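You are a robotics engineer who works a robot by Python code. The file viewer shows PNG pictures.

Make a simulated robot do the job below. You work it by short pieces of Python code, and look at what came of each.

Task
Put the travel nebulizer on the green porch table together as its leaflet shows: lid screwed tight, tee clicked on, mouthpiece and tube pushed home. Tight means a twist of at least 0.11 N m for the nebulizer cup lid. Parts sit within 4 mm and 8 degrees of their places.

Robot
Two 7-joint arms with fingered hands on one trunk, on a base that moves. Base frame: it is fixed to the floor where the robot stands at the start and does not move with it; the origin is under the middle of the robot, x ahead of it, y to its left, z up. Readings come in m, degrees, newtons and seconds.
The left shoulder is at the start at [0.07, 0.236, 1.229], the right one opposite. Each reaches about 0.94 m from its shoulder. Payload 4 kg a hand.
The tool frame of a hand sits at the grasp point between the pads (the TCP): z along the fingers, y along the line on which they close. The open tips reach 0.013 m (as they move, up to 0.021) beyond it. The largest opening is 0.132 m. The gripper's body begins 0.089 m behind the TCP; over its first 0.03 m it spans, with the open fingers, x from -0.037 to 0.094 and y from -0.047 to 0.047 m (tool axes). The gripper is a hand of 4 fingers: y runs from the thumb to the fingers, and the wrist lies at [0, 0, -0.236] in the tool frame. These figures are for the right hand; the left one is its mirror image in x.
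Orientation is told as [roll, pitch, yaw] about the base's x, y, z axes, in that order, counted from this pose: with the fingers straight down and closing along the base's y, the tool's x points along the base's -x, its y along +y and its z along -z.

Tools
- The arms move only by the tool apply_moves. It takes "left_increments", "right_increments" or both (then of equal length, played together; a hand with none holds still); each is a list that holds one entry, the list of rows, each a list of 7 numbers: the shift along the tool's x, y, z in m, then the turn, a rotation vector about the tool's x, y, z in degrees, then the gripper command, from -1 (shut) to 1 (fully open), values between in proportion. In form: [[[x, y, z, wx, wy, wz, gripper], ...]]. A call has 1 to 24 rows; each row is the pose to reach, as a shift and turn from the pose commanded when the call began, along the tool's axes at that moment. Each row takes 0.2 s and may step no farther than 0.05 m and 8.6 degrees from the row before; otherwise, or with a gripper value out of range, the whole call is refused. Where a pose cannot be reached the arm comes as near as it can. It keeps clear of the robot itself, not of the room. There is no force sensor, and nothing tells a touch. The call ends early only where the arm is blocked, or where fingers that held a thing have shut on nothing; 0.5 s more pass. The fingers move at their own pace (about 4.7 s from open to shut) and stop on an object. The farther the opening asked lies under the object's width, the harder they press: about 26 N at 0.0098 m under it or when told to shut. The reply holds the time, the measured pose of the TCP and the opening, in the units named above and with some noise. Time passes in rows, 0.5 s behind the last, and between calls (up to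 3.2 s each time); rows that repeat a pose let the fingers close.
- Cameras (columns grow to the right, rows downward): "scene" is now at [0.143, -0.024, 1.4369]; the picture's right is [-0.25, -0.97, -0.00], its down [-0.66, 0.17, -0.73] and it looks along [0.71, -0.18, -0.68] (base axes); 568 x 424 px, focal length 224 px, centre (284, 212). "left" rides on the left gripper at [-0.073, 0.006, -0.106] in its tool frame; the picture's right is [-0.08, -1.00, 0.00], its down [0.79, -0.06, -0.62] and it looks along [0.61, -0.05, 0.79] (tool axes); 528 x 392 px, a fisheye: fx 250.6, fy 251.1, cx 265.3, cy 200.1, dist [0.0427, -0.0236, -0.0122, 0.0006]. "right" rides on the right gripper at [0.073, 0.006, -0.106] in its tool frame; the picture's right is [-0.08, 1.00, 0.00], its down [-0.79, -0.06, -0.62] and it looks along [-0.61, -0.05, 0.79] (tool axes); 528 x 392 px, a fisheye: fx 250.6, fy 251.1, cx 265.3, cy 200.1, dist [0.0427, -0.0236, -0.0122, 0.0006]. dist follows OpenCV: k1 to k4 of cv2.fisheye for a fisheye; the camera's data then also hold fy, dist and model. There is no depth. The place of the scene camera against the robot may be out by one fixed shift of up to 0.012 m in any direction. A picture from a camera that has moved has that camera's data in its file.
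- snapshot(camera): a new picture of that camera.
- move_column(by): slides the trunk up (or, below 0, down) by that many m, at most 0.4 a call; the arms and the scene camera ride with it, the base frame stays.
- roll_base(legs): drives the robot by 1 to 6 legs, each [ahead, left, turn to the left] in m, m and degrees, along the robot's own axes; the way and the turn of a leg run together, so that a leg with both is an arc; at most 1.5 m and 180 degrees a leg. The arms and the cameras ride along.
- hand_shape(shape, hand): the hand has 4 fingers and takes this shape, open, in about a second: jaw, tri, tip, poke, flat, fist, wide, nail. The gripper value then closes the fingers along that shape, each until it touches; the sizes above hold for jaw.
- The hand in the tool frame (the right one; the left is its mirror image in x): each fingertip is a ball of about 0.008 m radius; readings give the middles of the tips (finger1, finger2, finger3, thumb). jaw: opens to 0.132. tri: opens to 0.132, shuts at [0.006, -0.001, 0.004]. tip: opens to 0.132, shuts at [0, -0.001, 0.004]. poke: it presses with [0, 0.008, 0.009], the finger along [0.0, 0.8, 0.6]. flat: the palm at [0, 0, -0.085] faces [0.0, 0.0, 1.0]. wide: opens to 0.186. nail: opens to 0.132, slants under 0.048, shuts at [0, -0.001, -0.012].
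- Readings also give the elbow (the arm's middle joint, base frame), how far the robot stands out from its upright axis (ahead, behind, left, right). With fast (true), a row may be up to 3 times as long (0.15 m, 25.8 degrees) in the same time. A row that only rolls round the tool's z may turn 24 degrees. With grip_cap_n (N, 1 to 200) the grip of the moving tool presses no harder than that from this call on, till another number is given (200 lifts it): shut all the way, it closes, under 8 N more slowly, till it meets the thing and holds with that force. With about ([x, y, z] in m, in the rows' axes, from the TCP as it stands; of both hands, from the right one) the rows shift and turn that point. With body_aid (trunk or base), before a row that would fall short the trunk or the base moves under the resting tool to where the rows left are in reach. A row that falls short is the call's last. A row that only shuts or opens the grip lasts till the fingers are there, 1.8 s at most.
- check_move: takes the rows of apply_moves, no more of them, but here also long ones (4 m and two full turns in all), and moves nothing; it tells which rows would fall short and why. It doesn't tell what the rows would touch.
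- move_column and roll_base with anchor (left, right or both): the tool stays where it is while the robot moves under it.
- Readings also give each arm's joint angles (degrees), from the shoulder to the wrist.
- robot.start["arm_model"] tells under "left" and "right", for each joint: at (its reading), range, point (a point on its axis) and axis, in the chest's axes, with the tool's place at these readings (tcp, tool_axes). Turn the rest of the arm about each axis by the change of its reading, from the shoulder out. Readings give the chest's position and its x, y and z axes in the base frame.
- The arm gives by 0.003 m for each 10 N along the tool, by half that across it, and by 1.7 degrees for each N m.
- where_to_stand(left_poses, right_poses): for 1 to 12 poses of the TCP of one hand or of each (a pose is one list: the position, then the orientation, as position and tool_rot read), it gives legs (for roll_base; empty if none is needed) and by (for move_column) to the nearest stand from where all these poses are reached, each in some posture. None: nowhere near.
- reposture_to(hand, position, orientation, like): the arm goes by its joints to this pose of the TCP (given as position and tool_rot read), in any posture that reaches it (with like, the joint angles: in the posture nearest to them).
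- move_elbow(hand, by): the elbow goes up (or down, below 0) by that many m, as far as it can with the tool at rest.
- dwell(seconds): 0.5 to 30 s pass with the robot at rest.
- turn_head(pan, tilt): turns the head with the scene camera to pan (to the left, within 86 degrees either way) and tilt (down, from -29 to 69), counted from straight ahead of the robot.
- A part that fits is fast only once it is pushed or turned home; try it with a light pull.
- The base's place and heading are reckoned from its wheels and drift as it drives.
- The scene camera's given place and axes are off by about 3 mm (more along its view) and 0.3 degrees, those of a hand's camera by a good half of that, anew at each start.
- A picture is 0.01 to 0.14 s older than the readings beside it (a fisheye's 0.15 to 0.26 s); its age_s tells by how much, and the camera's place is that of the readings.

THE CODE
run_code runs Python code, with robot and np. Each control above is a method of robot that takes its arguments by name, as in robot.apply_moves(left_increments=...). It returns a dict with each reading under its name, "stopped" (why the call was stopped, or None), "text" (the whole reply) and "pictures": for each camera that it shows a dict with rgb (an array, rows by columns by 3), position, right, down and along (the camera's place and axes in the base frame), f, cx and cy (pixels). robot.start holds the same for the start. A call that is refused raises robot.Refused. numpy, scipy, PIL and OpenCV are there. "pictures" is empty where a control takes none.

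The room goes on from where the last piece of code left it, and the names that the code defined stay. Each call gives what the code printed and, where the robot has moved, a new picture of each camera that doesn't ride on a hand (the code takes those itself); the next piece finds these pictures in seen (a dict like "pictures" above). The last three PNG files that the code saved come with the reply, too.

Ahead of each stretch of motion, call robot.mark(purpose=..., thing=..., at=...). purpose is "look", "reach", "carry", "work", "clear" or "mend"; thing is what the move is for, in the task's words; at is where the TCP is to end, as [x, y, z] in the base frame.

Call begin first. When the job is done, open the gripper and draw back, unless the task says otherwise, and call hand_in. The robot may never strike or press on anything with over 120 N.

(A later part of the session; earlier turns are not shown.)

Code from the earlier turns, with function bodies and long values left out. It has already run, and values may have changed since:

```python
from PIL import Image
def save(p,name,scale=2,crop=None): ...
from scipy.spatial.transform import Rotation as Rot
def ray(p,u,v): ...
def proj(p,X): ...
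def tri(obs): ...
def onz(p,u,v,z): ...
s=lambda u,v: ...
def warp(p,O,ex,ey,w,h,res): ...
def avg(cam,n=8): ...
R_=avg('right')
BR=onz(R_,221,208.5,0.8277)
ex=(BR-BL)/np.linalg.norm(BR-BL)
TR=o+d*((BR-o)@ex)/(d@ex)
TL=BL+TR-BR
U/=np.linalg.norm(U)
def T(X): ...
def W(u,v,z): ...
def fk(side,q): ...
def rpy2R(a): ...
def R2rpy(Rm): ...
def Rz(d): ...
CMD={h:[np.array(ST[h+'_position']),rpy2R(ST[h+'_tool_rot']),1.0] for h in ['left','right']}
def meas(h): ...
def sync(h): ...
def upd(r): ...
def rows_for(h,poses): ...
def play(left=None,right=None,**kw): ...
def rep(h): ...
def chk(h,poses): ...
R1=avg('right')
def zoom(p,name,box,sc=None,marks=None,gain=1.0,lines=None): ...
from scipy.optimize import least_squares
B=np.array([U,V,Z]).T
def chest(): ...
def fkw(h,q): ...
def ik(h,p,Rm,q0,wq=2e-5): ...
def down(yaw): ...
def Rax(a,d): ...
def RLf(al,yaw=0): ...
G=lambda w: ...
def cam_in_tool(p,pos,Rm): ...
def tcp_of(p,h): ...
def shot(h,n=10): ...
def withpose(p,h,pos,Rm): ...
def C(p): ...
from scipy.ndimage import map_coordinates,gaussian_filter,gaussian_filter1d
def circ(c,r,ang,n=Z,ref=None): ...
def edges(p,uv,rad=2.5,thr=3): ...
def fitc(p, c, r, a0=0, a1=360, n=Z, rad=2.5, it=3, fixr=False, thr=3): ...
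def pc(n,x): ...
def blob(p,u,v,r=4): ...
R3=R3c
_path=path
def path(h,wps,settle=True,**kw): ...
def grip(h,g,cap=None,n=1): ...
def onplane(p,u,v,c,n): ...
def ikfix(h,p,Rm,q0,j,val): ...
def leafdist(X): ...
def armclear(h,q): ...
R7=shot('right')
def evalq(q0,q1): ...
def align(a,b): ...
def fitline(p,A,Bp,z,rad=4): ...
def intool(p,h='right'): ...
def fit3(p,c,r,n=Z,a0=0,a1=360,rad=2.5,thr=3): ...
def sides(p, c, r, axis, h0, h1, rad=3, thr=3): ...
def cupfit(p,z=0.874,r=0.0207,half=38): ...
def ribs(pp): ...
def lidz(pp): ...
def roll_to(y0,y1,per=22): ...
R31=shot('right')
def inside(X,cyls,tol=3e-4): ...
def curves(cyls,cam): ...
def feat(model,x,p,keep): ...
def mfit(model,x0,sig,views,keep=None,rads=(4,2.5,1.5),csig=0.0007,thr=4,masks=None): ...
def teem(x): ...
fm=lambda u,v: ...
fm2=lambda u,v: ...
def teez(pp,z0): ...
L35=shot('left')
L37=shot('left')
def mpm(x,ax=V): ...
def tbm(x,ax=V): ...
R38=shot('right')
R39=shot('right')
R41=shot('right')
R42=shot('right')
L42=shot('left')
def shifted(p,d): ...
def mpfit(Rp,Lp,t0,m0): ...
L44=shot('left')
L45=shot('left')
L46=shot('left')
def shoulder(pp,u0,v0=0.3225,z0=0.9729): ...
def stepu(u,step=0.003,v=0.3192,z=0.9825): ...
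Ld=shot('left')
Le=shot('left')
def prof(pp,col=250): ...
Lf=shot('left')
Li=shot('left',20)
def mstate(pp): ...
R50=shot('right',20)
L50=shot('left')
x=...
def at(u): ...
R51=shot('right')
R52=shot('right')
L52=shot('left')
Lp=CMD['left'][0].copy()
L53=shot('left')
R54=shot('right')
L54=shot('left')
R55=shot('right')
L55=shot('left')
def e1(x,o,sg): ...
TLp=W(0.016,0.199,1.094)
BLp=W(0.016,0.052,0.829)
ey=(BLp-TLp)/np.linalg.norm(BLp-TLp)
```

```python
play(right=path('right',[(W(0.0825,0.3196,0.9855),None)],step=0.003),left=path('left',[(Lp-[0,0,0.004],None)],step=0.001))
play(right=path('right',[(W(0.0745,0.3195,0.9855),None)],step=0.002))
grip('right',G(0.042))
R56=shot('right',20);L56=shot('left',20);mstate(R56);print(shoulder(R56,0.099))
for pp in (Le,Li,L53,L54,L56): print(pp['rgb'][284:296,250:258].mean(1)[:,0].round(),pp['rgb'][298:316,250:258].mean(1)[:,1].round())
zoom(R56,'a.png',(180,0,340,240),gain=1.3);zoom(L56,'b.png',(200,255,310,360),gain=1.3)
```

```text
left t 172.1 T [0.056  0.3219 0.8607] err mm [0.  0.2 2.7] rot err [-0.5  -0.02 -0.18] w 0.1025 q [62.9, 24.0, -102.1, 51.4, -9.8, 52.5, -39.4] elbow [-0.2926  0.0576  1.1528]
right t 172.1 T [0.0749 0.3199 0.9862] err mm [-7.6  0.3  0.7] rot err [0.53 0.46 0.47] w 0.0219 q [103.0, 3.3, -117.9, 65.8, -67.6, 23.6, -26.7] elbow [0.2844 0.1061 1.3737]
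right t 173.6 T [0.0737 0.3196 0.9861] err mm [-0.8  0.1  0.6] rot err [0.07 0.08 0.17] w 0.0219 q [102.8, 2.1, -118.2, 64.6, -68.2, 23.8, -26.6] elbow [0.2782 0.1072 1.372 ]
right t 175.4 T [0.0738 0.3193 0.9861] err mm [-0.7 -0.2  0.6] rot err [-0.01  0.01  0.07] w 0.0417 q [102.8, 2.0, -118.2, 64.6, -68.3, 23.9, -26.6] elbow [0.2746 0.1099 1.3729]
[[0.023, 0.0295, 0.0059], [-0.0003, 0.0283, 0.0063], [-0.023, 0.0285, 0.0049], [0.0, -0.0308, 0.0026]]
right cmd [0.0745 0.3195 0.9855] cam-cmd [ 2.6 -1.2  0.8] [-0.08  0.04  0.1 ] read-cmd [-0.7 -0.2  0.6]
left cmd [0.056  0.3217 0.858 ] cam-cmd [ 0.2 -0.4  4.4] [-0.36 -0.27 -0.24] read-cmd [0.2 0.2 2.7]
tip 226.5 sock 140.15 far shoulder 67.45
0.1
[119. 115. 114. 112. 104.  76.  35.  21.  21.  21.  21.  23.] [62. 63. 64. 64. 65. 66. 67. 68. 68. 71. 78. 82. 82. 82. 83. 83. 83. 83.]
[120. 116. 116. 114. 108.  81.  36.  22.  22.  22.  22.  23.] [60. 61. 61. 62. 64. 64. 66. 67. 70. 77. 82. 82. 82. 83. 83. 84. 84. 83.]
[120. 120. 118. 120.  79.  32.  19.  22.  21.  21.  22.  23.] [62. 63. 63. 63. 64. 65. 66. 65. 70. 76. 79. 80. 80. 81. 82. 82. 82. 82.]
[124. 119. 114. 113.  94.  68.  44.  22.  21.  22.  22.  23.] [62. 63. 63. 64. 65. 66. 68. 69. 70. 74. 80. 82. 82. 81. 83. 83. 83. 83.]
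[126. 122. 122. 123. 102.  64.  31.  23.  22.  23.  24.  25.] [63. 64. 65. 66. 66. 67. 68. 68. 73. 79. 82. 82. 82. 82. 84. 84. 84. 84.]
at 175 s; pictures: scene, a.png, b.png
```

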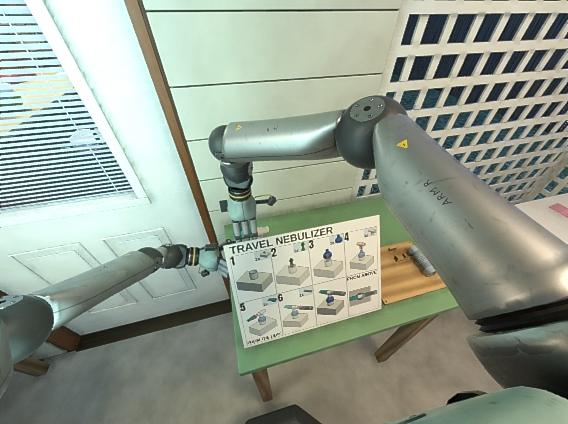

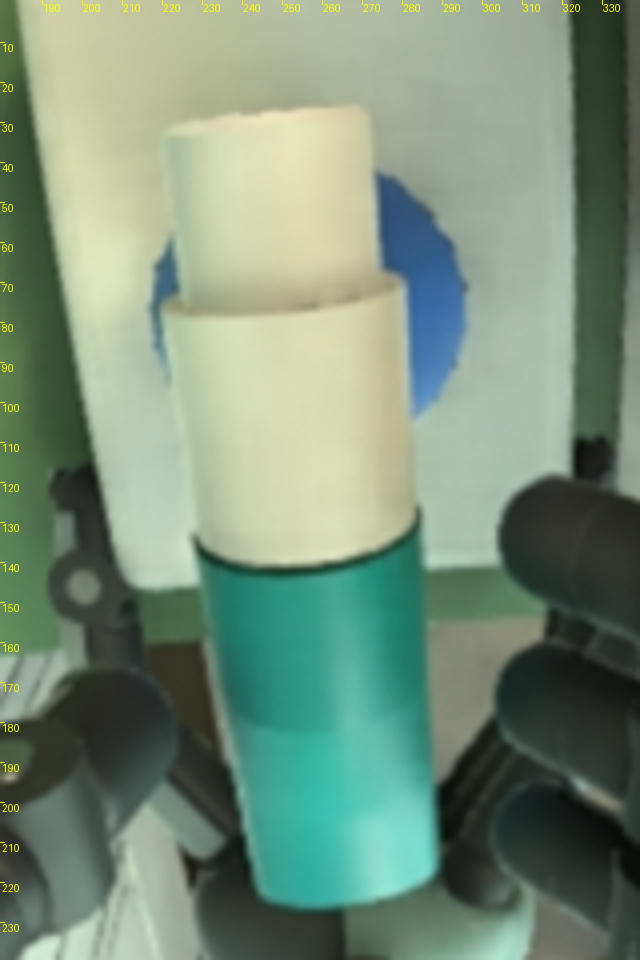

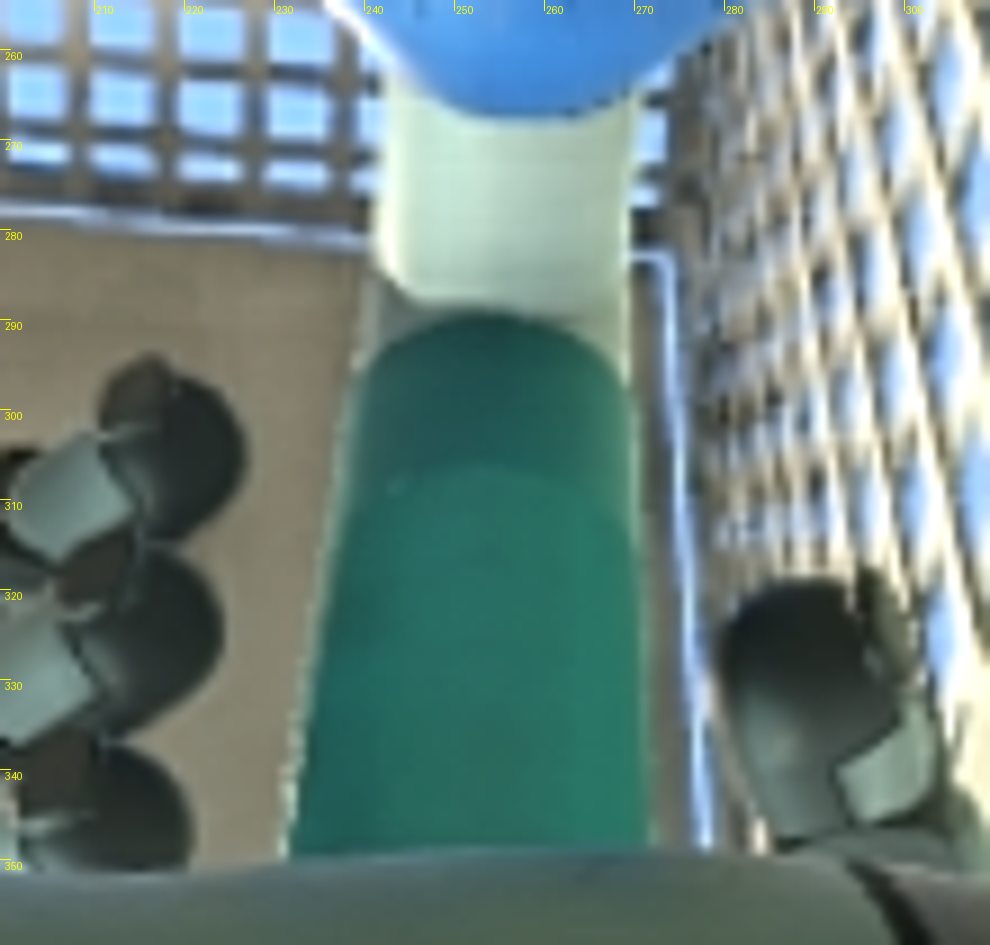

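```python
def outline(pp,c=(266,205),angs=np.arange(-20,200,5)):
    a=pp['rgb'].astype(float);g=a[...,1]-a[...,0];out=[]
    for t in np.radians(angs):
        rr=np.arange(8,38,.1);x=c[0]+rr*np.cos(t);y=c[1]+rr*np.sin(t);d=gaussian_filter1d(map_coordinates(g,[y,x],order=1),6,order=1);i=d.argmin();out.append((x[i],y[i]))
    return np.array(out)
from scipy.spatial import ConvexHull
def mp_pts(c,Rm,sh):
    L_,a,b,n=sh;t=np.linspace(0,2*np.pi,90,endpoint=False);sp=lambda x:np.sign(x)*np.abs(x)**(2/n)
    tip=np.c_[np.full(90,-L_),a*sp(np.cos(t)),b*sp(np.sin(t))];ring=np.c_[np.full(90,-0.022),0.0144*np.cos(t),0.0144*np.sin(t)]
    return c+np.vstack([tip,ring])@Rm.T
def hulld(p,X,e):
    eq=ConvexHull(proj(p,X)).equations;return (e@eq[:,:2].T+eq[:,2]).max(1)
def Rb(r,pt,y): return B@Rot.from_euler('xyz',[r,pt,y],degrees=True).as_matrix()
ob=[(C(R39),outline(R39,(263,205),np.arange(-10,190,5))),(C(R38),outline(R38,(264,175),np.arange(-10,190,5))),(C(R3),outline(R3,(276,232),np.arange(0,180,6))),(C(R31),outline(R31,(222,33),np.arange(95,265,5)))]
def f(x):
    return np.concatenate([hulld(p,mp_pts(W(*x[:3])+B@x[10+3*k:13+3*k],Rb(x[3],x[4],-90+x[5]),x[6:10]),e) for k,(p,e) in enumerate(ob)]+[x[10:]/0.002,(x[:3]-[0.5995,0.189,0.8465])/0.001,[x[4]/2]])
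s_=least_squares(f,np.r_[0.5995,0.189,0.8465,0,0,0,0.063,0.015,0.006,2.5,np.zeros(12)],loss='soft_l1',f_scale=.4,x_scale=np.r_[[1e-3]*3,1,1,1,[1e-3]*3,.3,[1e-3]*12]);print(s_.x,np.median(abs(s_.fun)));SH=s_.x[6:10]
def mpose(pp,c0,e,pitch0=0):
    p=C(pp);f=lambda x:np.r_[hulld(p,mp_pts(W(*x[:3]),Rb(*x[3:]),SH),e),(x[:3]-c0)/0.0003]
    s_=least_squares(f,np.r_[c0,0,pitch0,0.8],loss='soft_l1',f_scale=.4,x_scale=[1e-3]*3+[1]*3);print('mouthpiece',s_.x,np.median(abs(s_.fun)).round(2));return s_.x
x=mpose(R56,[0.0997,0.3226,0.9726],outline(R56,(266,205),np.arange(-10,190,5)))
mpose(R42,[0.0667,0.3223,0.9698],outline(R42,(265,205),np.arange(35,175,5)))
mpose(R50,[0.0488,0.3215,0.9726],outline(R50,(265,205),np.arange(45,175,5)))
zoom(C(R56),'a.png',(220,170,310,240),gain=1.3,marks=mp_pts(W(*x[:3]),Rb(*x[3:]),SH))
```

```text
code91:9: RuntimeWarning: divide by zero encountered in power
  L_,a,b,n=sh;t=np.linspace(0,2*np.pi,90,endpoint=False);sp=lambda x:np.sign(x)*np.abs(x)**(2/n)
code91:9: RuntimeWarning: invalid value encountered in multiply
  L_,a,b,n=sh;t=np.linspace(0,2*np.pi,90,endpoint=False);sp=lambda x:np.sign(x)*np.abs(x)**(2/n)
Traceback (most recent call last):
  File "code91", line 18, in <module>
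    s_=least_squares(f,np.r_[0.5995,0.189,0.8465,0,0,0,0.063,0.015,0.006,2.5,np.zeros(12)],loss='soft_l1',f_scale=.4,x_scale=np.r_[[1e-3]*3,1,1,1,[1e-3]*3,.3,[1e-3]*12]);print(s_.x,np.median(abs(s_.fun)));SH=s_.x[6:10]
  File "code91", line 17, in f
    return np.concatenate([hulld(p,mp_pts(W(*x[:3])+B@x[10+3*k:13+3*k],Rb(x[3],x[4],-90+x[5]),x[6:10]),e) for k,(p,e) in enumerate(ob)]+[x[10:]/0.002,(x[:3]-[0.5995,0.189,0.8465])/0.001,[x[4]/2]])
                           ~~~~~^^^^^^^^^^^^^^^^^^^^^^^^^^^^^^^^^^^^^^^^^^^^^^^^^^^^^^^^^^^^^^^^^^^^^^^^^
  File "code91", line 13, in hulld
    eq=ConvexHull(proj(p,X)).equations;return (e@eq[:,:2].T+eq[:,2]).max(1)
       ~~~~~~~~~~^^^^^^^^^^^
ValueError: Points cannot contain NaN
at 175 s; pictures: none, as the robot has not moved
```

```python
import inspect
pr=shot('right',4); pl=shot('left',4)
zoom(pr,'r.png',(0,0,528,392),sc=2)
zoom(pl,'l.png',(0,0,528,392),sc=2)
ps=avg('scene')
zoom(ps,'s.png',(0,0,568,424),sc=2)
print(T(CMD['right'][0]),T(CMD['left'][0]))
```

```text
right cmd [0.0745 0.3195 0.9855] cam-cmd [ 2.6 -1.2  0.8] [-0.08  0.04  0.1 ] read-cmd [-0.7 -0.2  0.6]
left cmd [0.056  0.3217 0.858 ] cam-cmd [ 0.2 -0.4  4.4] [-0.36 -0.27 -0.24] read-cmd [0.2 0.2 2.7]
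[0.0745 0.3195 0.9855] [0.056  0.3217 0.858 ]
at 175 s; pictures: r.png, l.png, s.png
```

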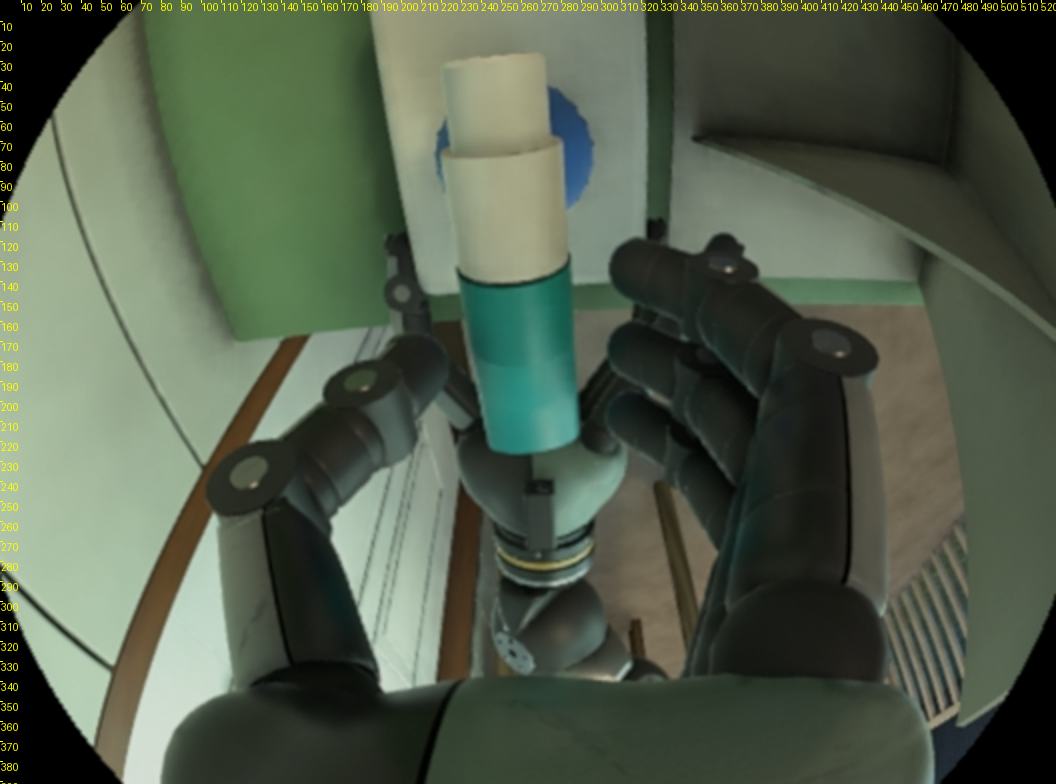

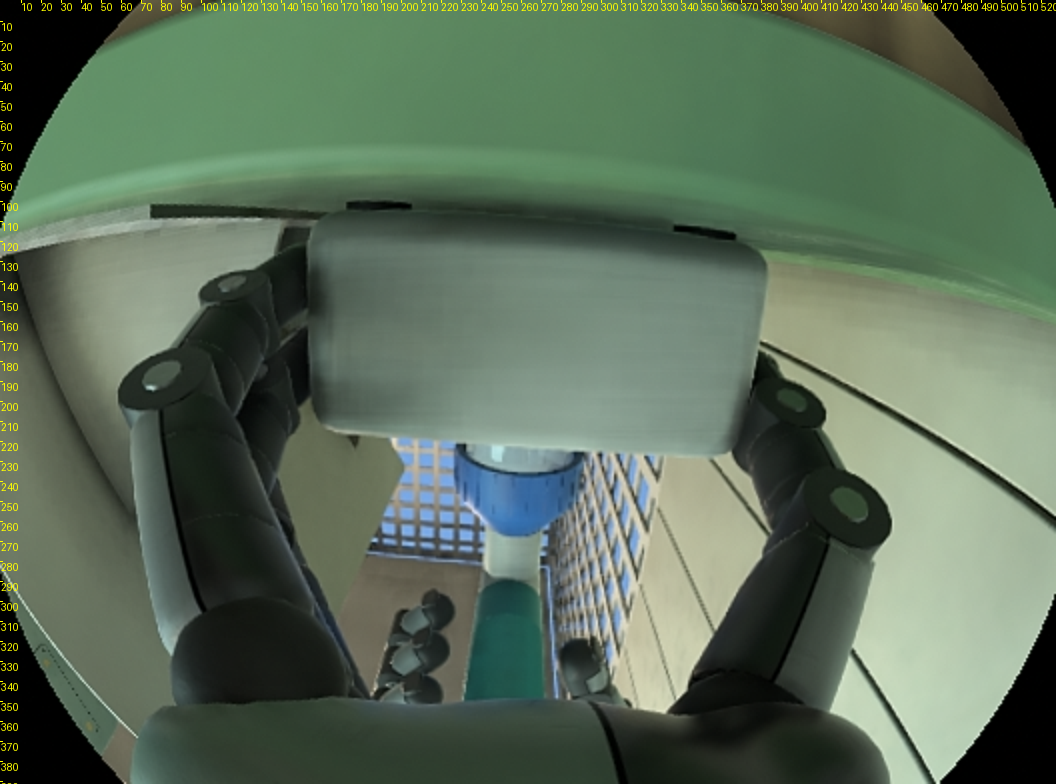

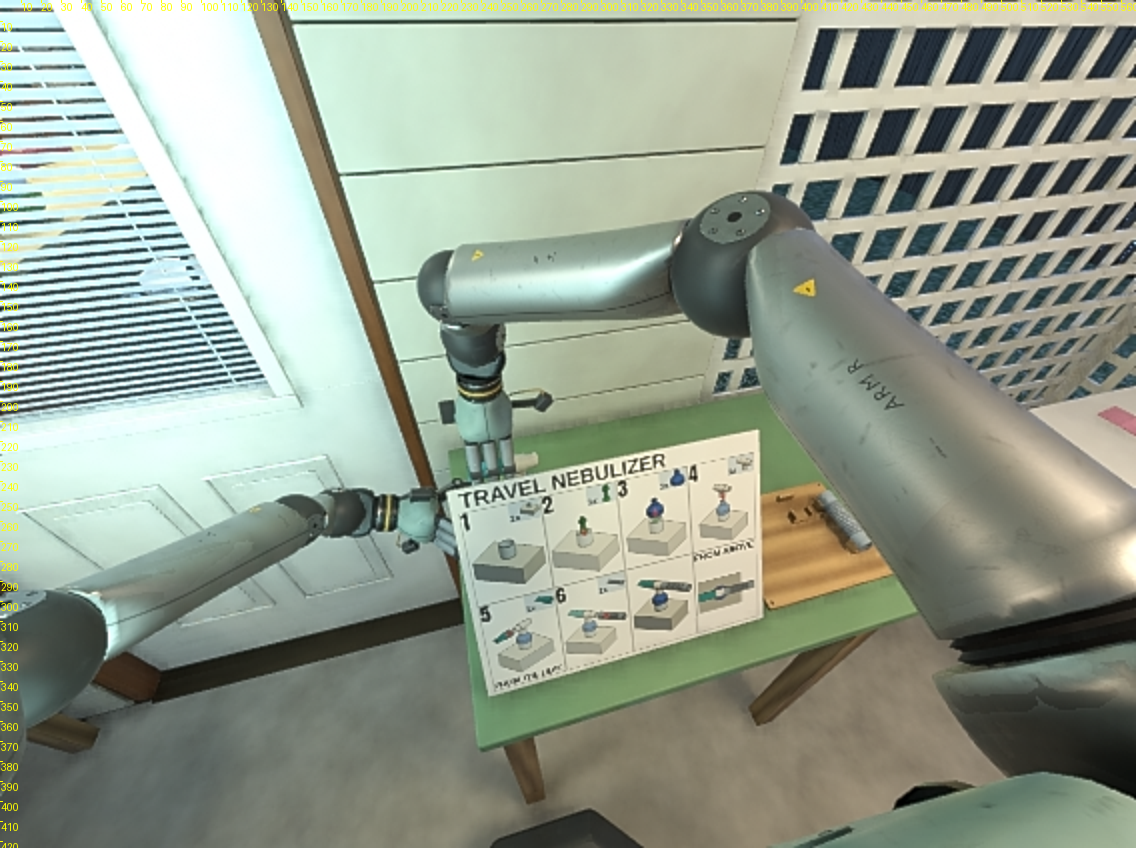

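```python
import os
print(os.getcwd(), sorted(os.listdir('.')))
pics={k:v for k,v in globals().items() if isinstance(v,dict) and 'rgb' in v}
for k,v in pics.items(): print(k, v['rgb'].shape, T(np.array(v['position'])).round(3), (B.T@np.array(v['along'])).round(2))
ps=avg('scene',30)
zoom(ps,'s.png',(220,210,390,355),sc=7)
```

```text
/workdir/runs/start0 ['.link', '.mark', '.new', '.shown', 'a.png', 'b.png', 'c.png', 'l.png', 'now.json', 'pics', 'printed.txt', 'r.png', 's.png', 't.png']
p (392, 528, 3) [0.109 0.315 1.086] [-0.62  0.04 -0.79]
S (424, 568, 3) [-0.22  -0.125  1.437] [ 0.58  0.44 -0.68]
L (392, 528, 3) [-0.066  0.187  1.27 ] [-0.35 -0.51 -0.79]
R_ (392, 528, 3) [ 0.15  -0.118  1.206] [ 0.42  0.45 -0.79]
pr (392, 528, 3) [0.153 0.314 1.09 ] [-0.64  0.04 -0.77]
S1 (424, 568, 3) [ 0.078 -0.162  1.437] [ 0.18  0.71 -0.68]
R1 (392, 528, 3) [0.586 0.021 1.229] [ 0.05  0.61 -0.79]
L1 (392, 528, 3) [0.001 0.178 1.27 ] [ 0.05 -0.61 -0.79]
pl (392, 528, 3) [-0.068  0.316  0.829] [0.95 0.05 0.31]
R2 (392, 528, 3) [0.599 0.069 1.095] [ 0.05  0.61 -0.79]
L2 (392, 528, 3) [-0.12   0.313  1.239] [ 0.74  0.05 -0.67]
ps (424, 568, 3) [ 0.077 -0.159  1.518] [ 0.18  0.71 -0.68]
R3 (392, 528, 3) [0.599 0.072 1.009] [ 0.05  0.61 -0.79]
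L3 (392, 528, 3) [-0.159  0.314  1.013] [ 0.99  0.05 -0.13]
R3b (392, 528, 3) [0.599 0.072 1.009] [ 0.05  0.61 -0.79]
R3c (392, 528, 3) [0.599 0.072 1.009] [ 0.05  0.61 -0.79]
L3c (392, 528, 3) [-0.159  0.314  1.013] [ 0.99  0.05 -0.13]
S3 (424, 568, 3) [ 0.079 -0.16   1.437] [ 0.18  0.71 -0.69]
R4 (392, 528, 3) [0.6   0.072 0.985] [ 0.05  0.61 -0.79]
R5 (392, 528, 3) [0.601 0.073 0.984] [ 0.05  0.61 -0.79]
R6 (392, 528, 3) [0.6   0.072 1.035] [ 0.05  0.61 -0.79]
R7 (392, 528, 3) [0.6   0.067 1.325] [ 0.05  0.61 -0.79]
R8 (392, 528, 3) [0.579 0.214 1.12 ] [-0.06  0.86 -0.5 ]
R9 (392, 528, 3) [0.165 0.383 1.115] [-0.35 -0.51 -0.79]
L9 (392, 528, 3) [-0.132  0.314  0.952] [ 0.99  0.05 -0.12]
R10 (392, 528, 3) [0.153 0.384 1.077] [-0.32 -0.53 -0.79]
L10 (392, 528, 3) [-0.132  0.314  0.952] [ 0.99  0.05 -0.12]
R11 (392, 528, 3) [0.155 0.384 1.038] [-0.32 -0.52 -0.79]
L11 (392, 528, 3) [-0.132  0.313  0.953] [ 0.99  0.05 -0.12]
pp (392, 528, 3) [-0.068  0.316  0.829] [0.95 0.05 0.31]
R12 (392, 528, 3) [0.168 0.375 1.104] [-0.43 -0.44 -0.79]
L12 (392, 528, 3) [-0.132  0.315  0.952] [ 0.99  0.05 -0.12]
R13 (392, 528, 3) [0.594 0.175 1.012] [-0.47 -0.4  -0.79]
L13 (392, 528, 3) [-0.1    0.315  0.834] [0.95 0.05 0.31]
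R14 (392, 528, 3) [0.596 0.174 0.948] [-0.47 -0.4  -0.79]
L14 (392, 528, 3) [-0.068  0.315  0.83 ] [0.95 0.05 0.31]
L15 (392, 528, 3) [-0.069  0.316  0.829] [0.95 0.05 0.31]
R15 (392, 528, 3) [0.597 0.175 0.947] [-0.47 -0.4  -0.79]
R16 (392, 528, 3) [0.598 0.176 1.015] [-0.47 -0.4  -0.79]
R17 (392, 528, 3) [0.072 0.38  1.06 ] [ 0.38 -0.49 -0.79]
L17 (392, 528, 3) [-0.07   0.316  0.828] [0.95 0.04 0.31]
R18 (392, 528, 3) [0.072 0.381 1.036] [ 0.38 -0.49 -0.79]
L18 (392, 528, 3) [-0.07   0.316  0.828] [0.95 0.04 0.31]
R19 (392, 528, 3) [0.072 0.38  1.031] [ 0.38 -0.49 -0.79]
L19 (392, 528, 3) [-0.07   0.316  0.828] [0.95 0.04 0.31]
R20 (392, 528, 3) [0.189 0.333 1.03 ] [-0.61 -0.08 -0.79]
L20 (392, 528, 3) [-0.07   0.316  0.828] [0.95 0.04 0.31]
R21 (392, 528, 3) [0.056 0.28  1.03 ] [ 0.5   0.36 -0.79]
L21 (392, 528, 3) [-0.07   0.315  0.83 ] [0.95 0.05 0.31]
R22 (392, 528, 3) [0.048 0.349 1.029] [ 0.57 -0.23 -0.79]
L22 (392, 528, 3) [-0.07   0.315  0.83 ] [0.95 0.05 0.31]
R23 (392, 528, 3) [0.071 0.382 1.028] [ 0.38 -0.49 -0.78]
L23 (392, 528, 3) [-0.07   0.315  0.83 ] [0.95 0.05 0.31]
R24 (392, 528, 3) [0.18  0.358 1.026] [-0.54 -0.3  -0.79]
L24 (392, 528, 3) [-0.07   0.315  0.83 ] [0.95 0.05 0.31]
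R25 (392, 528, 3) [0.14  0.255 1.026] [-0.22  0.58 -0.79]
L25 (392, 528, 3) [-0.069  0.315  0.829] [0.95 0.05 0.31]
R26 (392, 528, 3) [0.063 0.272 1.024] [ 0.44  0.43 -0.79]
L26 (392, 528, 3) [-0.069  0.315  0.829] [0.95 0.05 0.31]
R27 (392, 528, 3) [0.048 0.351 1.024] [ 0.57 -0.25 -0.79]
L27 (392, 528, 3) [-0.069  0.315  0.829] [0.95 0.05 0.31]
R28 (392, 528, 3) [0.097 0.394 1.024] [ 0.16 -0.6  -0.78]
L28 (392, 528, 3) [-0.069  0.315  0.829] [0.95 0.05 0.31]
R29 (392, 528, 3) [0.184 0.354 1.021] [-0.56 -0.25 -0.79]
L29 (392, 528, 3) [-0.069  0.315  0.83 ] [0.95 0.05 0.31]
R30 (392, 528, 3) [0.192 0.316 1.105] [-0.61  0.05 -0.79]
L30 (392, 528, 3) [-0.069  0.315  0.829] [0.95 0.04 0.31]
R31 (392, 528, 3) [0.599 0.216 1.001] [-0.62  0.05 -0.79]
R32 (392, 528, 3) [0.583 0.211 0.969] [-0.62  0.05 -0.79]
R33 (392, 528, 3) [0.187 0.316 1.109] [-0.62  0.03 -0.78]
L33 (392, 528, 3) [-0.068  0.315  0.829] [0.95 0.05 0.31]
R34 (392, 528, 3) [0.188 0.317 1.087] [-0.62  0.03 -0.78]
L34 (392, 528, 3) [-0.068  0.315  0.829] [0.95 0.05 0.31]
R35 (392, 528, 3) [0.186 0.317 1.078] [-0.62  0.03 -0.78]
L35 (392, 528, 3) [-0.068  0.315  0.829] [0.95 0.05 0.31]
R36 (392, 528, 3) [0.187 0.317 1.078] [-0.62  0.03 -0.79]
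L36 (392, 528, 3) [-0.068  0.315  0.829] [0.95 0.05 0.31]
R37 (392, 528, 3) [0.218 0.304 1.13 ] [-0.6   0.15 -0.79]
L37 (392, 528, 3) [-0.068  0.315  0.829] [0.95 0.05 0.31]
R38 (392, 528, 3) [0.593 0.147 0.995] [ 0.05  0.61 -0.79]
R39 (392, 528, 3) [0.594 0.148 0.962] [ 0.05  0.61 -0.79]
R40 (392, 528, 3) [0.594 0.145 0.962] [ 0.05  0.61 -0.79]
R41 (392, 528, 3) [0.593 0.147 0.995] [ 0.05  0.61 -0.79]
R42 (392, 528, 3) [0.11  0.315 1.085] [-0.62  0.04 -0.79]
L42 (392, 528, 3) [-0.068  0.315  0.829] [0.95 0.05 0.31]
pL (392, 528, 3) [-0.067  0.317  0.823] [0.95 0.05 0.31]
R43 (392, 528, 3) [0.123 0.314 1.088] [-0.62  0.04 -0.79]
L43 (392, 528, 3) [-0.068  0.315  0.829] [0.95 0.05 0.31]
R44 (392, 528, 3) [0.137 0.315 1.088] [-0.62  0.04 -0.79]
L44 (392, 528, 3) [-0.068  0.315  0.829] [0.95 0.05 0.31]
R45 (392, 528, 3) [0.145 0.315 1.088] [-0.62  0.04 -0.78]
L45 (392, 528, 3) [-0.069  0.314  0.829] [0.95 0.05 0.31]
R46 (392, 528, 3) [0.142 0.314 1.089] [-0.62  0.04 -0.79]
L46 (392, 528, 3) [-0.069  0.314  0.829] [0.95 0.05 0.31]
R46b (392, 528, 3) [0.142 0.314 1.089] [-0.62  0.04 -0.79]
R47 (392, 528, 3) [0.145 0.314 1.088] [-0.62  0.03 -0.78]
R48 (392, 528, 3) [0.144 0.316 1.089] [-0.62  0.04 -0.79]
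R49 (392, 528, 3) [0.143 0.314 1.088] [-0.62  0.04 -0.79]
pa (392, 528, 3) [0.119 0.314 1.087] [-0.62  0.04 -0.79]
pb (392, 528, 3) [0.14  0.315 1.088] [-0.62  0.04 -0.79]
pc_ (392, 528, 3) [0.144 0.316 1.089] [-0.62  0.04 -0.78]
pd (392, 528, 3) [0.146 0.316 1.089] [-0.62  0.03 -0.78]
Ld (392, 528, 3) [-0.069  0.314  0.829] [0.95 0.05 0.31]
pe_ (392, 528, 3) [0.142 0.315 1.088] [-0.62  0.04 -0.79]
Le (392, 528, 3) [-0.069  0.314  0.83 ] [0.95 0.05 0.31]
pf (392, 528, 3) [0.141 0.315 1.088] [-0.62  0.04 -0.79]
Lf (392, 528, 3) [-0.069  0.314  0.83 ] [0.95 0.05 0.31]
pg (392, 528, 3) [0.146 0.315 1.088] [-0.62  0.04 -0.78]
ph (392, 528, 3) [0.145 0.315 1.088] [-0.62  0.04 -0.79]
pi_ (392, 528, 3) [0.142 0.315 1.088] [-0.62  0.04 -0.79]
Li (392, 528, 3) [-0.069  0.314  0.83 ] [0.95 0.05 0.31]
pj (392, 528, 3) [0.142 0.315 1.088] [-0.62  0.04 -0.79]
pk (392, 528, 3) [0.142 0.315 1.088] [-0.62  0.04 -0.79]
pl_ (392, 528, 3) [0.138 0.315 1.088] [-0.62  0.04 -0.79]
R50 (392, 528, 3) [0.092 0.315 1.088] [-0.62  0.04 -0.79]
L50 (392, 528, 3) [-0.069  0.314  0.83 ] [0.95 0.05 0.31]
S50 (424, 568, 3) [ 0.077 -0.158  1.517] [ 0.18  0.7  -0.69]
R51 (392, 528, 3) [0.124 0.315 1.087] [-0.64  0.04 -0.77]
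L51 (392, 528, 3) [-0.069  0.314  0.83 ] [0.95 0.05 0.31]
R52 (392, 528, 3) [0.152 0.315 1.089] [-0.65  0.04 -0.76]
L52 (392, 528, 3) [-0.069  0.316  0.831] [0.95 0.05 0.31]
R53 (392, 528, 3) [0.156 0.315 1.089] [-0.65  0.04 -0.76]
L53 (392, 528, 3) [-0.07   0.315  0.827] [0.95 0.04 0.32]
R54 (392, 528, 3) [0.15  0.315 1.089] [-0.64  0.04 -0.77]
L54 (392, 528, 3) [-0.069  0.316  0.828] [0.95 0.04 0.31]
R55 (392, 528, 3) [0.147 0.314 1.089] [-0.64  0.04 -0.77]
L55 (392, 528, 3) [-0.069  0.316  0.828] [0.95 0.04 0.31]
R56 (392, 528, 3) [0.153 0.314 1.09 ] [-0.64  0.04 -0.77]
L56 (392, 528, 3) [-0.068  0.316  0.829] [0.95 0.05 0.31]
at 175 s; pictures: s.png
```

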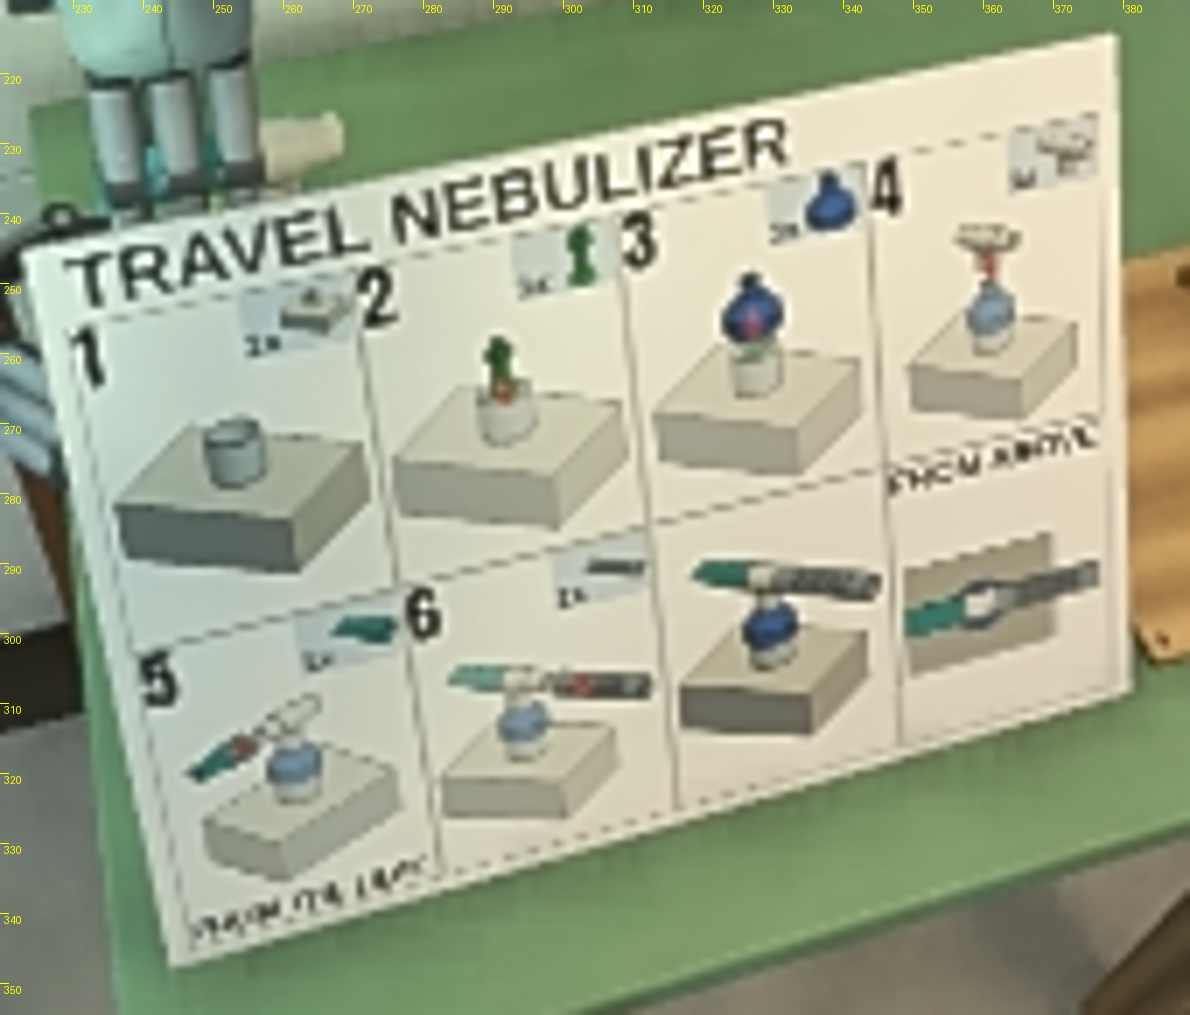

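```python
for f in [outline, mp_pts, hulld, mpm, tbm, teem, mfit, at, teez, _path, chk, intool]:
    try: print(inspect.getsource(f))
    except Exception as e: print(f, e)
print(type(Rb), type(ob))
def tile(ps,box,name,sc=5,gain=1.3):
    x0,y0,x1,y1=box
    ims=[Image.fromarray(np.clip(p['rgb'].astype(float)*gain,0,255).astype(np.uint8)).crop(box).resize(((x1-x0)*sc,(y1-y0)*sc),Image.BICUBIC) for p in ps]
    im=Image.new('RGB',(sum(i.width for i in ims),ims[0].height))
    x=0
    for i in ims: im.paste(i,(x,0)); x+=i.width
    im.save(name)
R57=shot('right',16); L57=shot('left',16)
tile([R51,R52,R54,R57],(220,110,300,250),'a.png',sc=5)
```

```text
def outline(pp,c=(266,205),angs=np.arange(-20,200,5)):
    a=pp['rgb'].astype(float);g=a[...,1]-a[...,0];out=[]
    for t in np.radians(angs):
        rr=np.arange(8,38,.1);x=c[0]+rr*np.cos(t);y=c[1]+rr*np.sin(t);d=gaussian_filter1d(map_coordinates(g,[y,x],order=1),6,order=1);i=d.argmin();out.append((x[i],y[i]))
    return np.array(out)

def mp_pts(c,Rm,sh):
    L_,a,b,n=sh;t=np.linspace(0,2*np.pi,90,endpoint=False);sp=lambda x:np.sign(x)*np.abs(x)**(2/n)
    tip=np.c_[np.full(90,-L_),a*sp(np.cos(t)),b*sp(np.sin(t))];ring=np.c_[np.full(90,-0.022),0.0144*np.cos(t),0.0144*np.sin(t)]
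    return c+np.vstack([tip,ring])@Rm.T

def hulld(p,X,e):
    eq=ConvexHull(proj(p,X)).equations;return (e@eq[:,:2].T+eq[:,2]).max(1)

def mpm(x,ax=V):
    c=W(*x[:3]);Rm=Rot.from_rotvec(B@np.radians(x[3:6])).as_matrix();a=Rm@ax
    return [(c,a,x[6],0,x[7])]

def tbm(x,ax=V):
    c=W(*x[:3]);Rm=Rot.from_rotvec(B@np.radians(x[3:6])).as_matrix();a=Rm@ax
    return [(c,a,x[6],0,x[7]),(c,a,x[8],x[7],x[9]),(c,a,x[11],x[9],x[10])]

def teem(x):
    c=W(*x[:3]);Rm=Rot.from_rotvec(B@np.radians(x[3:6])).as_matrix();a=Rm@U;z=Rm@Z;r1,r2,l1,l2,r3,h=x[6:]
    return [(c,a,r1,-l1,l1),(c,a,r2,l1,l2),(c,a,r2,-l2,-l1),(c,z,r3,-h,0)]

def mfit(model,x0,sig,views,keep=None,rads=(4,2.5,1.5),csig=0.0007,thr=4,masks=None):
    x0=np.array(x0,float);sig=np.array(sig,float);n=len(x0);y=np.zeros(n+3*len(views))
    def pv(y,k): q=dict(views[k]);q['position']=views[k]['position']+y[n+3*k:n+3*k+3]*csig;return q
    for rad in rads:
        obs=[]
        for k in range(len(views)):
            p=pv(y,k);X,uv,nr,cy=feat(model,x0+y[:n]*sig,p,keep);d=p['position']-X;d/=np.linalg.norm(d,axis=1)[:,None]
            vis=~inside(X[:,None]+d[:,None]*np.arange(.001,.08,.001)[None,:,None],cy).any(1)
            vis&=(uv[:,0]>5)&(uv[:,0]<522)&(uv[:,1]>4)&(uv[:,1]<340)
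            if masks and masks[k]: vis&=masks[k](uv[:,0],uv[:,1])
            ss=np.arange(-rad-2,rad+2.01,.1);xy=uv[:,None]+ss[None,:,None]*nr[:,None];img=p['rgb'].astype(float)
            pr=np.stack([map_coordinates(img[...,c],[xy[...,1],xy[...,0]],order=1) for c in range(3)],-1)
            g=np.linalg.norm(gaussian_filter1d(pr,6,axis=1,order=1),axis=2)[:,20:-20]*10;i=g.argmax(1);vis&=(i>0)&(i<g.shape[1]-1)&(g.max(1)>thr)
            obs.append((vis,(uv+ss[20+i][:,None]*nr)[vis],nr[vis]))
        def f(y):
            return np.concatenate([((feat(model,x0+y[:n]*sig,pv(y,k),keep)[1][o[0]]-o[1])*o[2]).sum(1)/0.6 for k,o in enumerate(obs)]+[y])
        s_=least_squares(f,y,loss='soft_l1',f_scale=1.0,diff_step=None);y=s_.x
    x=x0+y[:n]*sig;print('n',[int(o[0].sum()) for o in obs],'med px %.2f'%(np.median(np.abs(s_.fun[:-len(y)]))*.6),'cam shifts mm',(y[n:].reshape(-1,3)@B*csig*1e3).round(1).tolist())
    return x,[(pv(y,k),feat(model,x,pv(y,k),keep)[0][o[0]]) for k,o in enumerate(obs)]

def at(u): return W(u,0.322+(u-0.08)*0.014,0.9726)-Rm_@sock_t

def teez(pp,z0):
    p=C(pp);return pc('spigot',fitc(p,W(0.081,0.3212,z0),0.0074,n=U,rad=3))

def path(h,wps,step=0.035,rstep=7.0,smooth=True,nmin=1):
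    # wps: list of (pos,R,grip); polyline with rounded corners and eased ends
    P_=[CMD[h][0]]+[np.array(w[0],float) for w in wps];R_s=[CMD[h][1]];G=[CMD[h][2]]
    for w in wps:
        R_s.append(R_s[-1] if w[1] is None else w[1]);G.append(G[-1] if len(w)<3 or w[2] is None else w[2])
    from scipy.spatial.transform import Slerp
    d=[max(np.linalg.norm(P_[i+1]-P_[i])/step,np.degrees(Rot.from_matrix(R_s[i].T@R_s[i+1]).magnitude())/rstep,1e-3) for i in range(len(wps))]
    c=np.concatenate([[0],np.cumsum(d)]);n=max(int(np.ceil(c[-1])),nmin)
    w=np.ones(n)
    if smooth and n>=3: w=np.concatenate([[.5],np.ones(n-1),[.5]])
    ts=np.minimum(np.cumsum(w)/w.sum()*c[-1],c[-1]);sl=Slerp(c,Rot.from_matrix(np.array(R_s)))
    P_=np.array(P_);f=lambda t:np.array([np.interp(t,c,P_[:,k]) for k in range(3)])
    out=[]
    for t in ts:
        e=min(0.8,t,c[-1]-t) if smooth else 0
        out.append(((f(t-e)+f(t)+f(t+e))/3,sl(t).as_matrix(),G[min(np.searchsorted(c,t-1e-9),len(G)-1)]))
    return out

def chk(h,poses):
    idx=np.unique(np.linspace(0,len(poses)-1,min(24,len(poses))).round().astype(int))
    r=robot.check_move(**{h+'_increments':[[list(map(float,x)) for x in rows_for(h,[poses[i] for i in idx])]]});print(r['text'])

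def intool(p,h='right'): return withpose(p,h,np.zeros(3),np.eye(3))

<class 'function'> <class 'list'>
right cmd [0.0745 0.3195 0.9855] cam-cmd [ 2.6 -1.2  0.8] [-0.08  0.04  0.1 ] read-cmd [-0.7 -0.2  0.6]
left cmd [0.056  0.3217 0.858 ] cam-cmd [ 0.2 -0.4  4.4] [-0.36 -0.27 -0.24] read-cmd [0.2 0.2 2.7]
at 175 s; pictures: a.png
```

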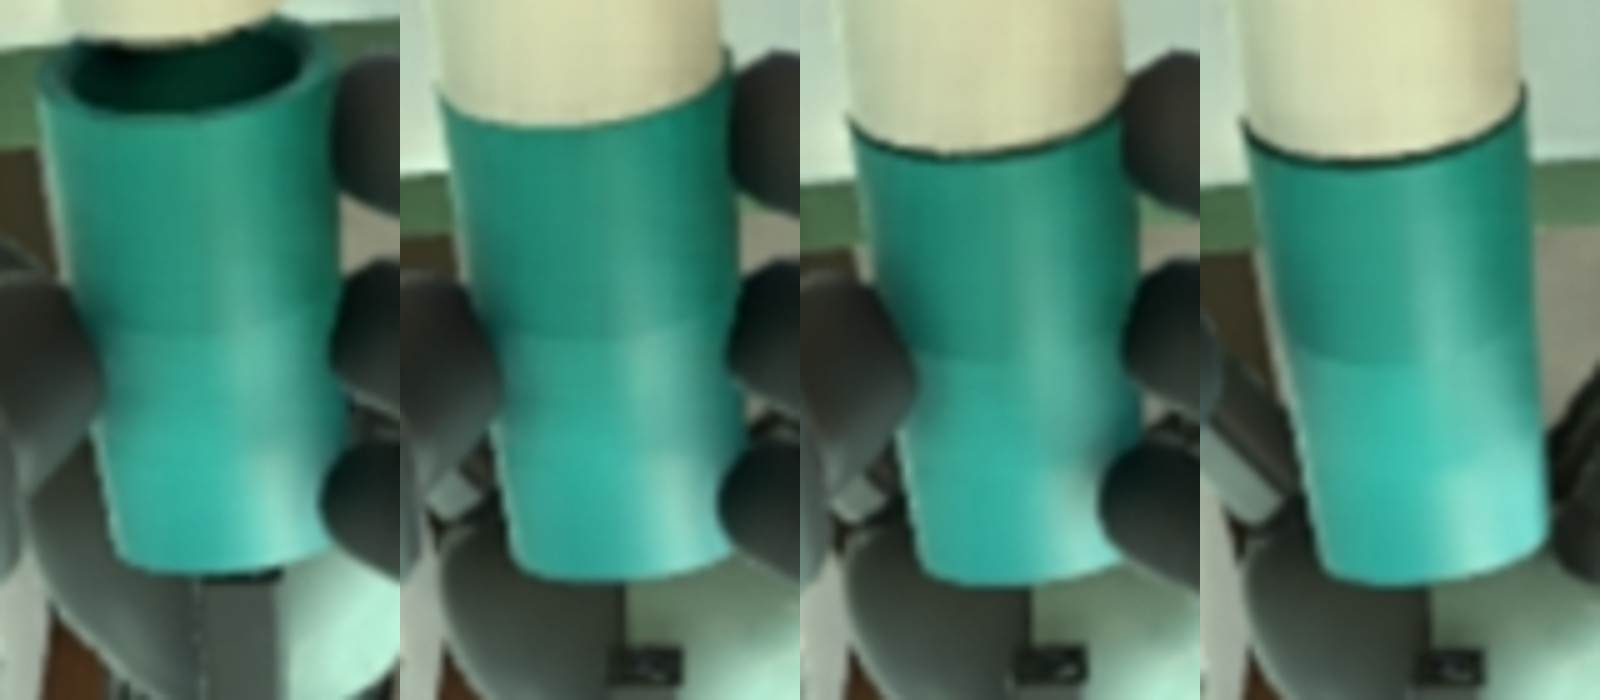

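```python
tile([R38,R39,R41,R42],(215,90,305,250),'b.png',sc=4)
p=C(R57)
x,vs=mfit(lambda x:mpm(x,-U),[0.098,0.3222,0.9727,0,-2,0.85,0.0144,0.022],[.003,.002,.002,.01,.5,1,1e-5,1e-5],[p],[0,1,2],csig=1e-5,rads=(5,2,1.2));print(x)
e=outline(R57,c=(266,207),angs=np.arange(-30,210,4))
def mpose(pitch,yaw,roll): return B@Rot.from_euler('ZYX',[yaw,pitch,roll],degrees=True).as_matrix()
for n_ in [2,2.3,2.6]:
    def f(y): return np.r_[hulld(p,mp_pts(W(*x[:3]),mpose(-2,y[0],y[1]),(y[2],y[3],y[4],n_)),e)/0.3,(y[2]-0.062)/0.002,(y[4]-0.006)/0.002]
    s=least_squares(f,[0.85,3,0.062,0.014,0.006],x_scale=[1,1,.001,.001,.001],loss='soft_l1');print(n_,s.x,s.cost)
zoom(p,'a.png',(225,170,305,240),gain=1.3,marks=mp_pts(W(*x[:3]),mpose(-2,s.x[0],s.x[1]),(*s.x[2:],n_)))
```

```text
n [37] med px 0.25 cam shifts mm [[-0.0, -0.0, -0.0]]
[ 0.1009  0.323   0.9733  0.     -1.9077  0.3188  0.0144  0.022 ]
2 [1.1394 6.2036 0.0643 0.015  0.0067] 7.574268358506366
2.3 [1.1348 6.3965 0.0629 0.015  0.0079] 5.7512751396075075
2.6 [1.1071 6.6062 0.0615 0.0149 0.0092] 5.9959791045447215
at 175 s; pictures: b.png, a.png
```

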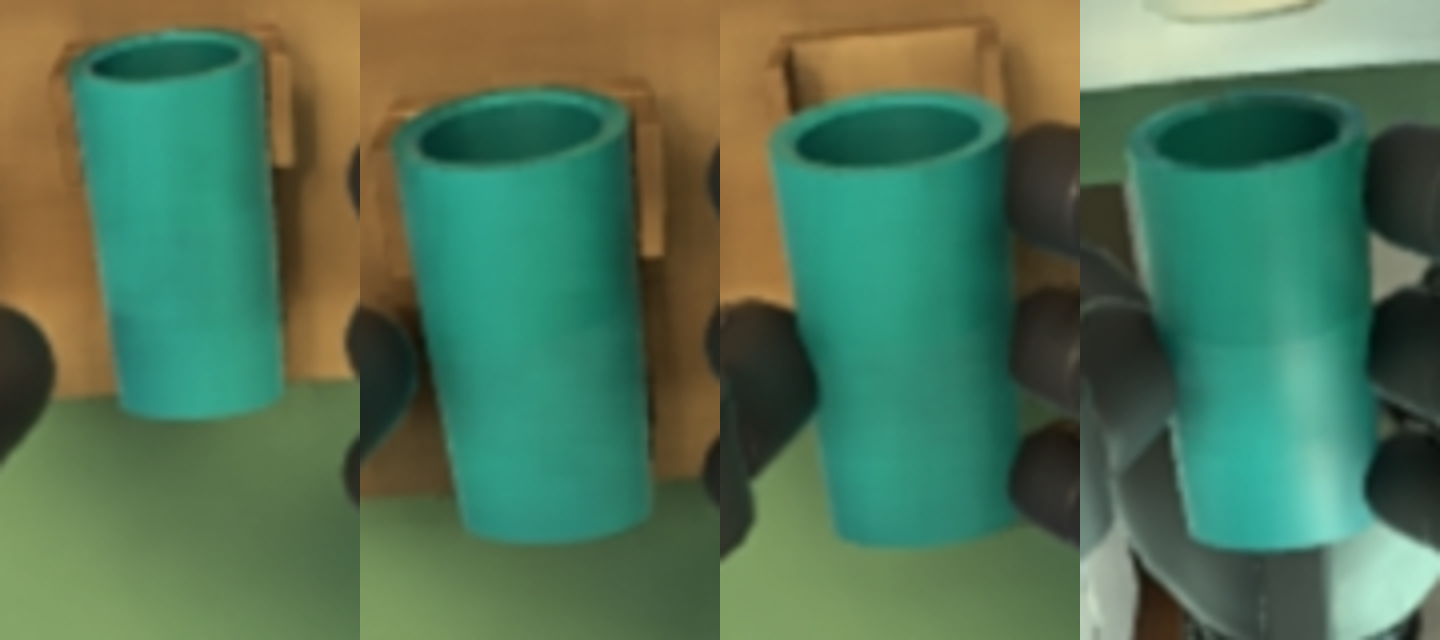

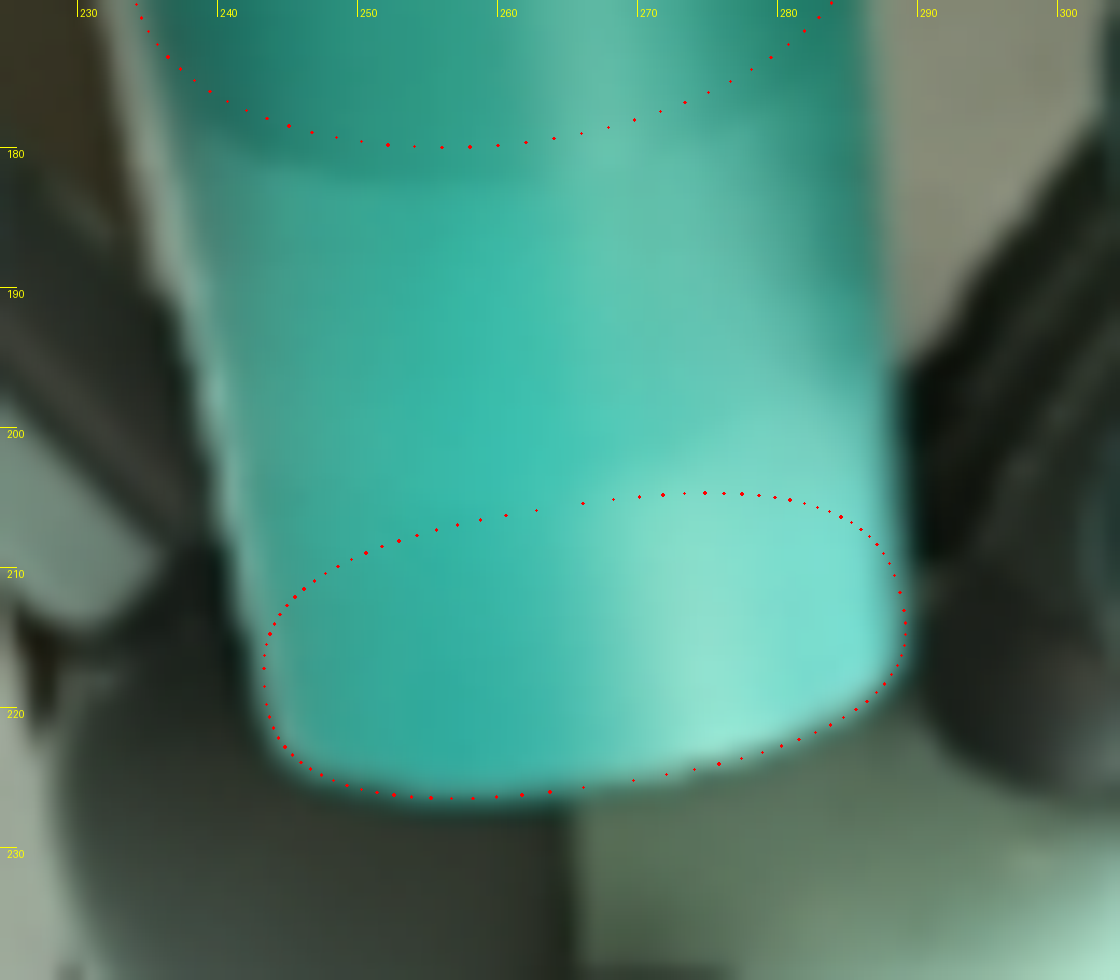

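```python
def mroll(pp,c,sock0,angs=np.arange(-30,210,4),free=False,show=None,pitch=0):
    # work in a frame where the tool sits at yaw 90 over the origin; results are relative to the tool
    p=withpose(pp,'right',W(0.07,0.32,0.98),down(90))
    x,vs=mfit(lambda x:mpm(x,-U),list(sock0)+[0,pitch,0,0.0144,0.022],[.004,.003,.006,.01,.5,2,1e-5,1e-5],[p],[0,1,2],csig=1e-5,rads=(6,3,1.5))
    e=outline(pp,c=c,angs=angs)
    def f(y): return np.r_[hulld(p,mp_pts(W(*x[:3]),mpose(pitch,y[0],y[1]),(y[2],y[3],y[4],2.4)),e)/0.3,(y[2]-0.062)/0.003,(y[3]-0.0149)/0.0002,(y[4]-0.008)/(0.002 if free else 0.0002)]
    s=least_squares(f,[x[5],0,0.062,0.0149,0.008],x_scale=[1,1,.001,.001,.001],loss='soft_l1')
    print('sock',(x[:3]-[0.07,0.32,0.98]).round(4),x[4:6].round(1),'yaw,roll,L,a,b',s.x.round(4),round(s.cost,1))
    if show: zoom(p,show,(215,90,305,240),gain=1.3,marks=np.vstack([vs[0][1],mp_pts(W(*x[:3]),mpose(pitch,s.x[0],s.x[1]),(*s.x[2:],2.4))]))
    return x,s.x
mroll(R38,(264,178),(0.101,0.3225,0.942),free=True)
mroll(R39,(263,206),(0.101,0.3225,0.975),free=True,show='a.png')
mroll(R41,(265,207),(0.101,0.3225,0.975),angs=np.arange(45,200,4))
mroll(R42,(265,207),(0.101,0.3225,0.975),angs=np.arange(45,200,4))
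mroll(R51,(265,205),(0.101,0.3225,0.972),angs=np.arange(45,200,4),show='b.png')
mroll(R57,(266,207),(0.0965,0.3235,0.968),free=True,pitch=-3.5)
print(Rb is not None, (B.T@down(90)).round(3))
```

```text
n [53] med px 0.23 cam shifts mm [[-0.0, -0.0, -0.0]]
sock [ 0.0319  0.0032 -0.0376] [2.1 0.4] yaw,roll,L,a,b [0.2322 0.2889 0.0599 0.0141 0.0082] 6.0
n [50] med px 0.27 cam shifts mm [[-0.0, -0.0, 0.0]]
sock [ 0.0321  0.0039 -0.0074] [ 2.5 -0.4] yaw,roll,L,a,b [ 0.0385 -0.274   0.0599  0.0143  0.0081] 9.6
n [52] med px 0.20 cam shifts mm [[0.0, -0.0, 0.0]]
sock [ 0.0302  0.0029 -0.0116] [1.6 0.5] yaw,roll,L,a,b [0.3518 3.041  0.0631 0.0149 0.008 ] 3.5
n [49] med px 0.66 cam shifts mm [[-0.0, -0.0, 0.0]]
sock [ 0.0313  0.003  -0.0072] [ 4.5 -0.2] yaw,roll,L,a,b [0.6942 2.4916 0.0605 0.0149 0.008 ] 7.3
n [41] med px 0.55 cam shifts mm [[0.0, -0.0, 0.0]]
sock [ 0.0308  0.0028 -0.0088] [ 1.9 -0.7] yaw,roll,L,a,b [0.9912 3.5977 0.0592 0.0149 0.0081] 10.7
n [40] med px 0.23 cam shifts mm [[-0.0, 0.0, -0.0]]
sock [ 0.027   0.0032 -0.0111] [-3.4 -0.6] yaw,roll,L,a,b [0.5369 6.4686 0.0622 0.0149 0.0083] 4.8
True [[ 1.  0.  0.]
 [-0. -1.  0.]
 [ 0.  0. -1.]]
at 175 s; pictures: a.png, b.png
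```

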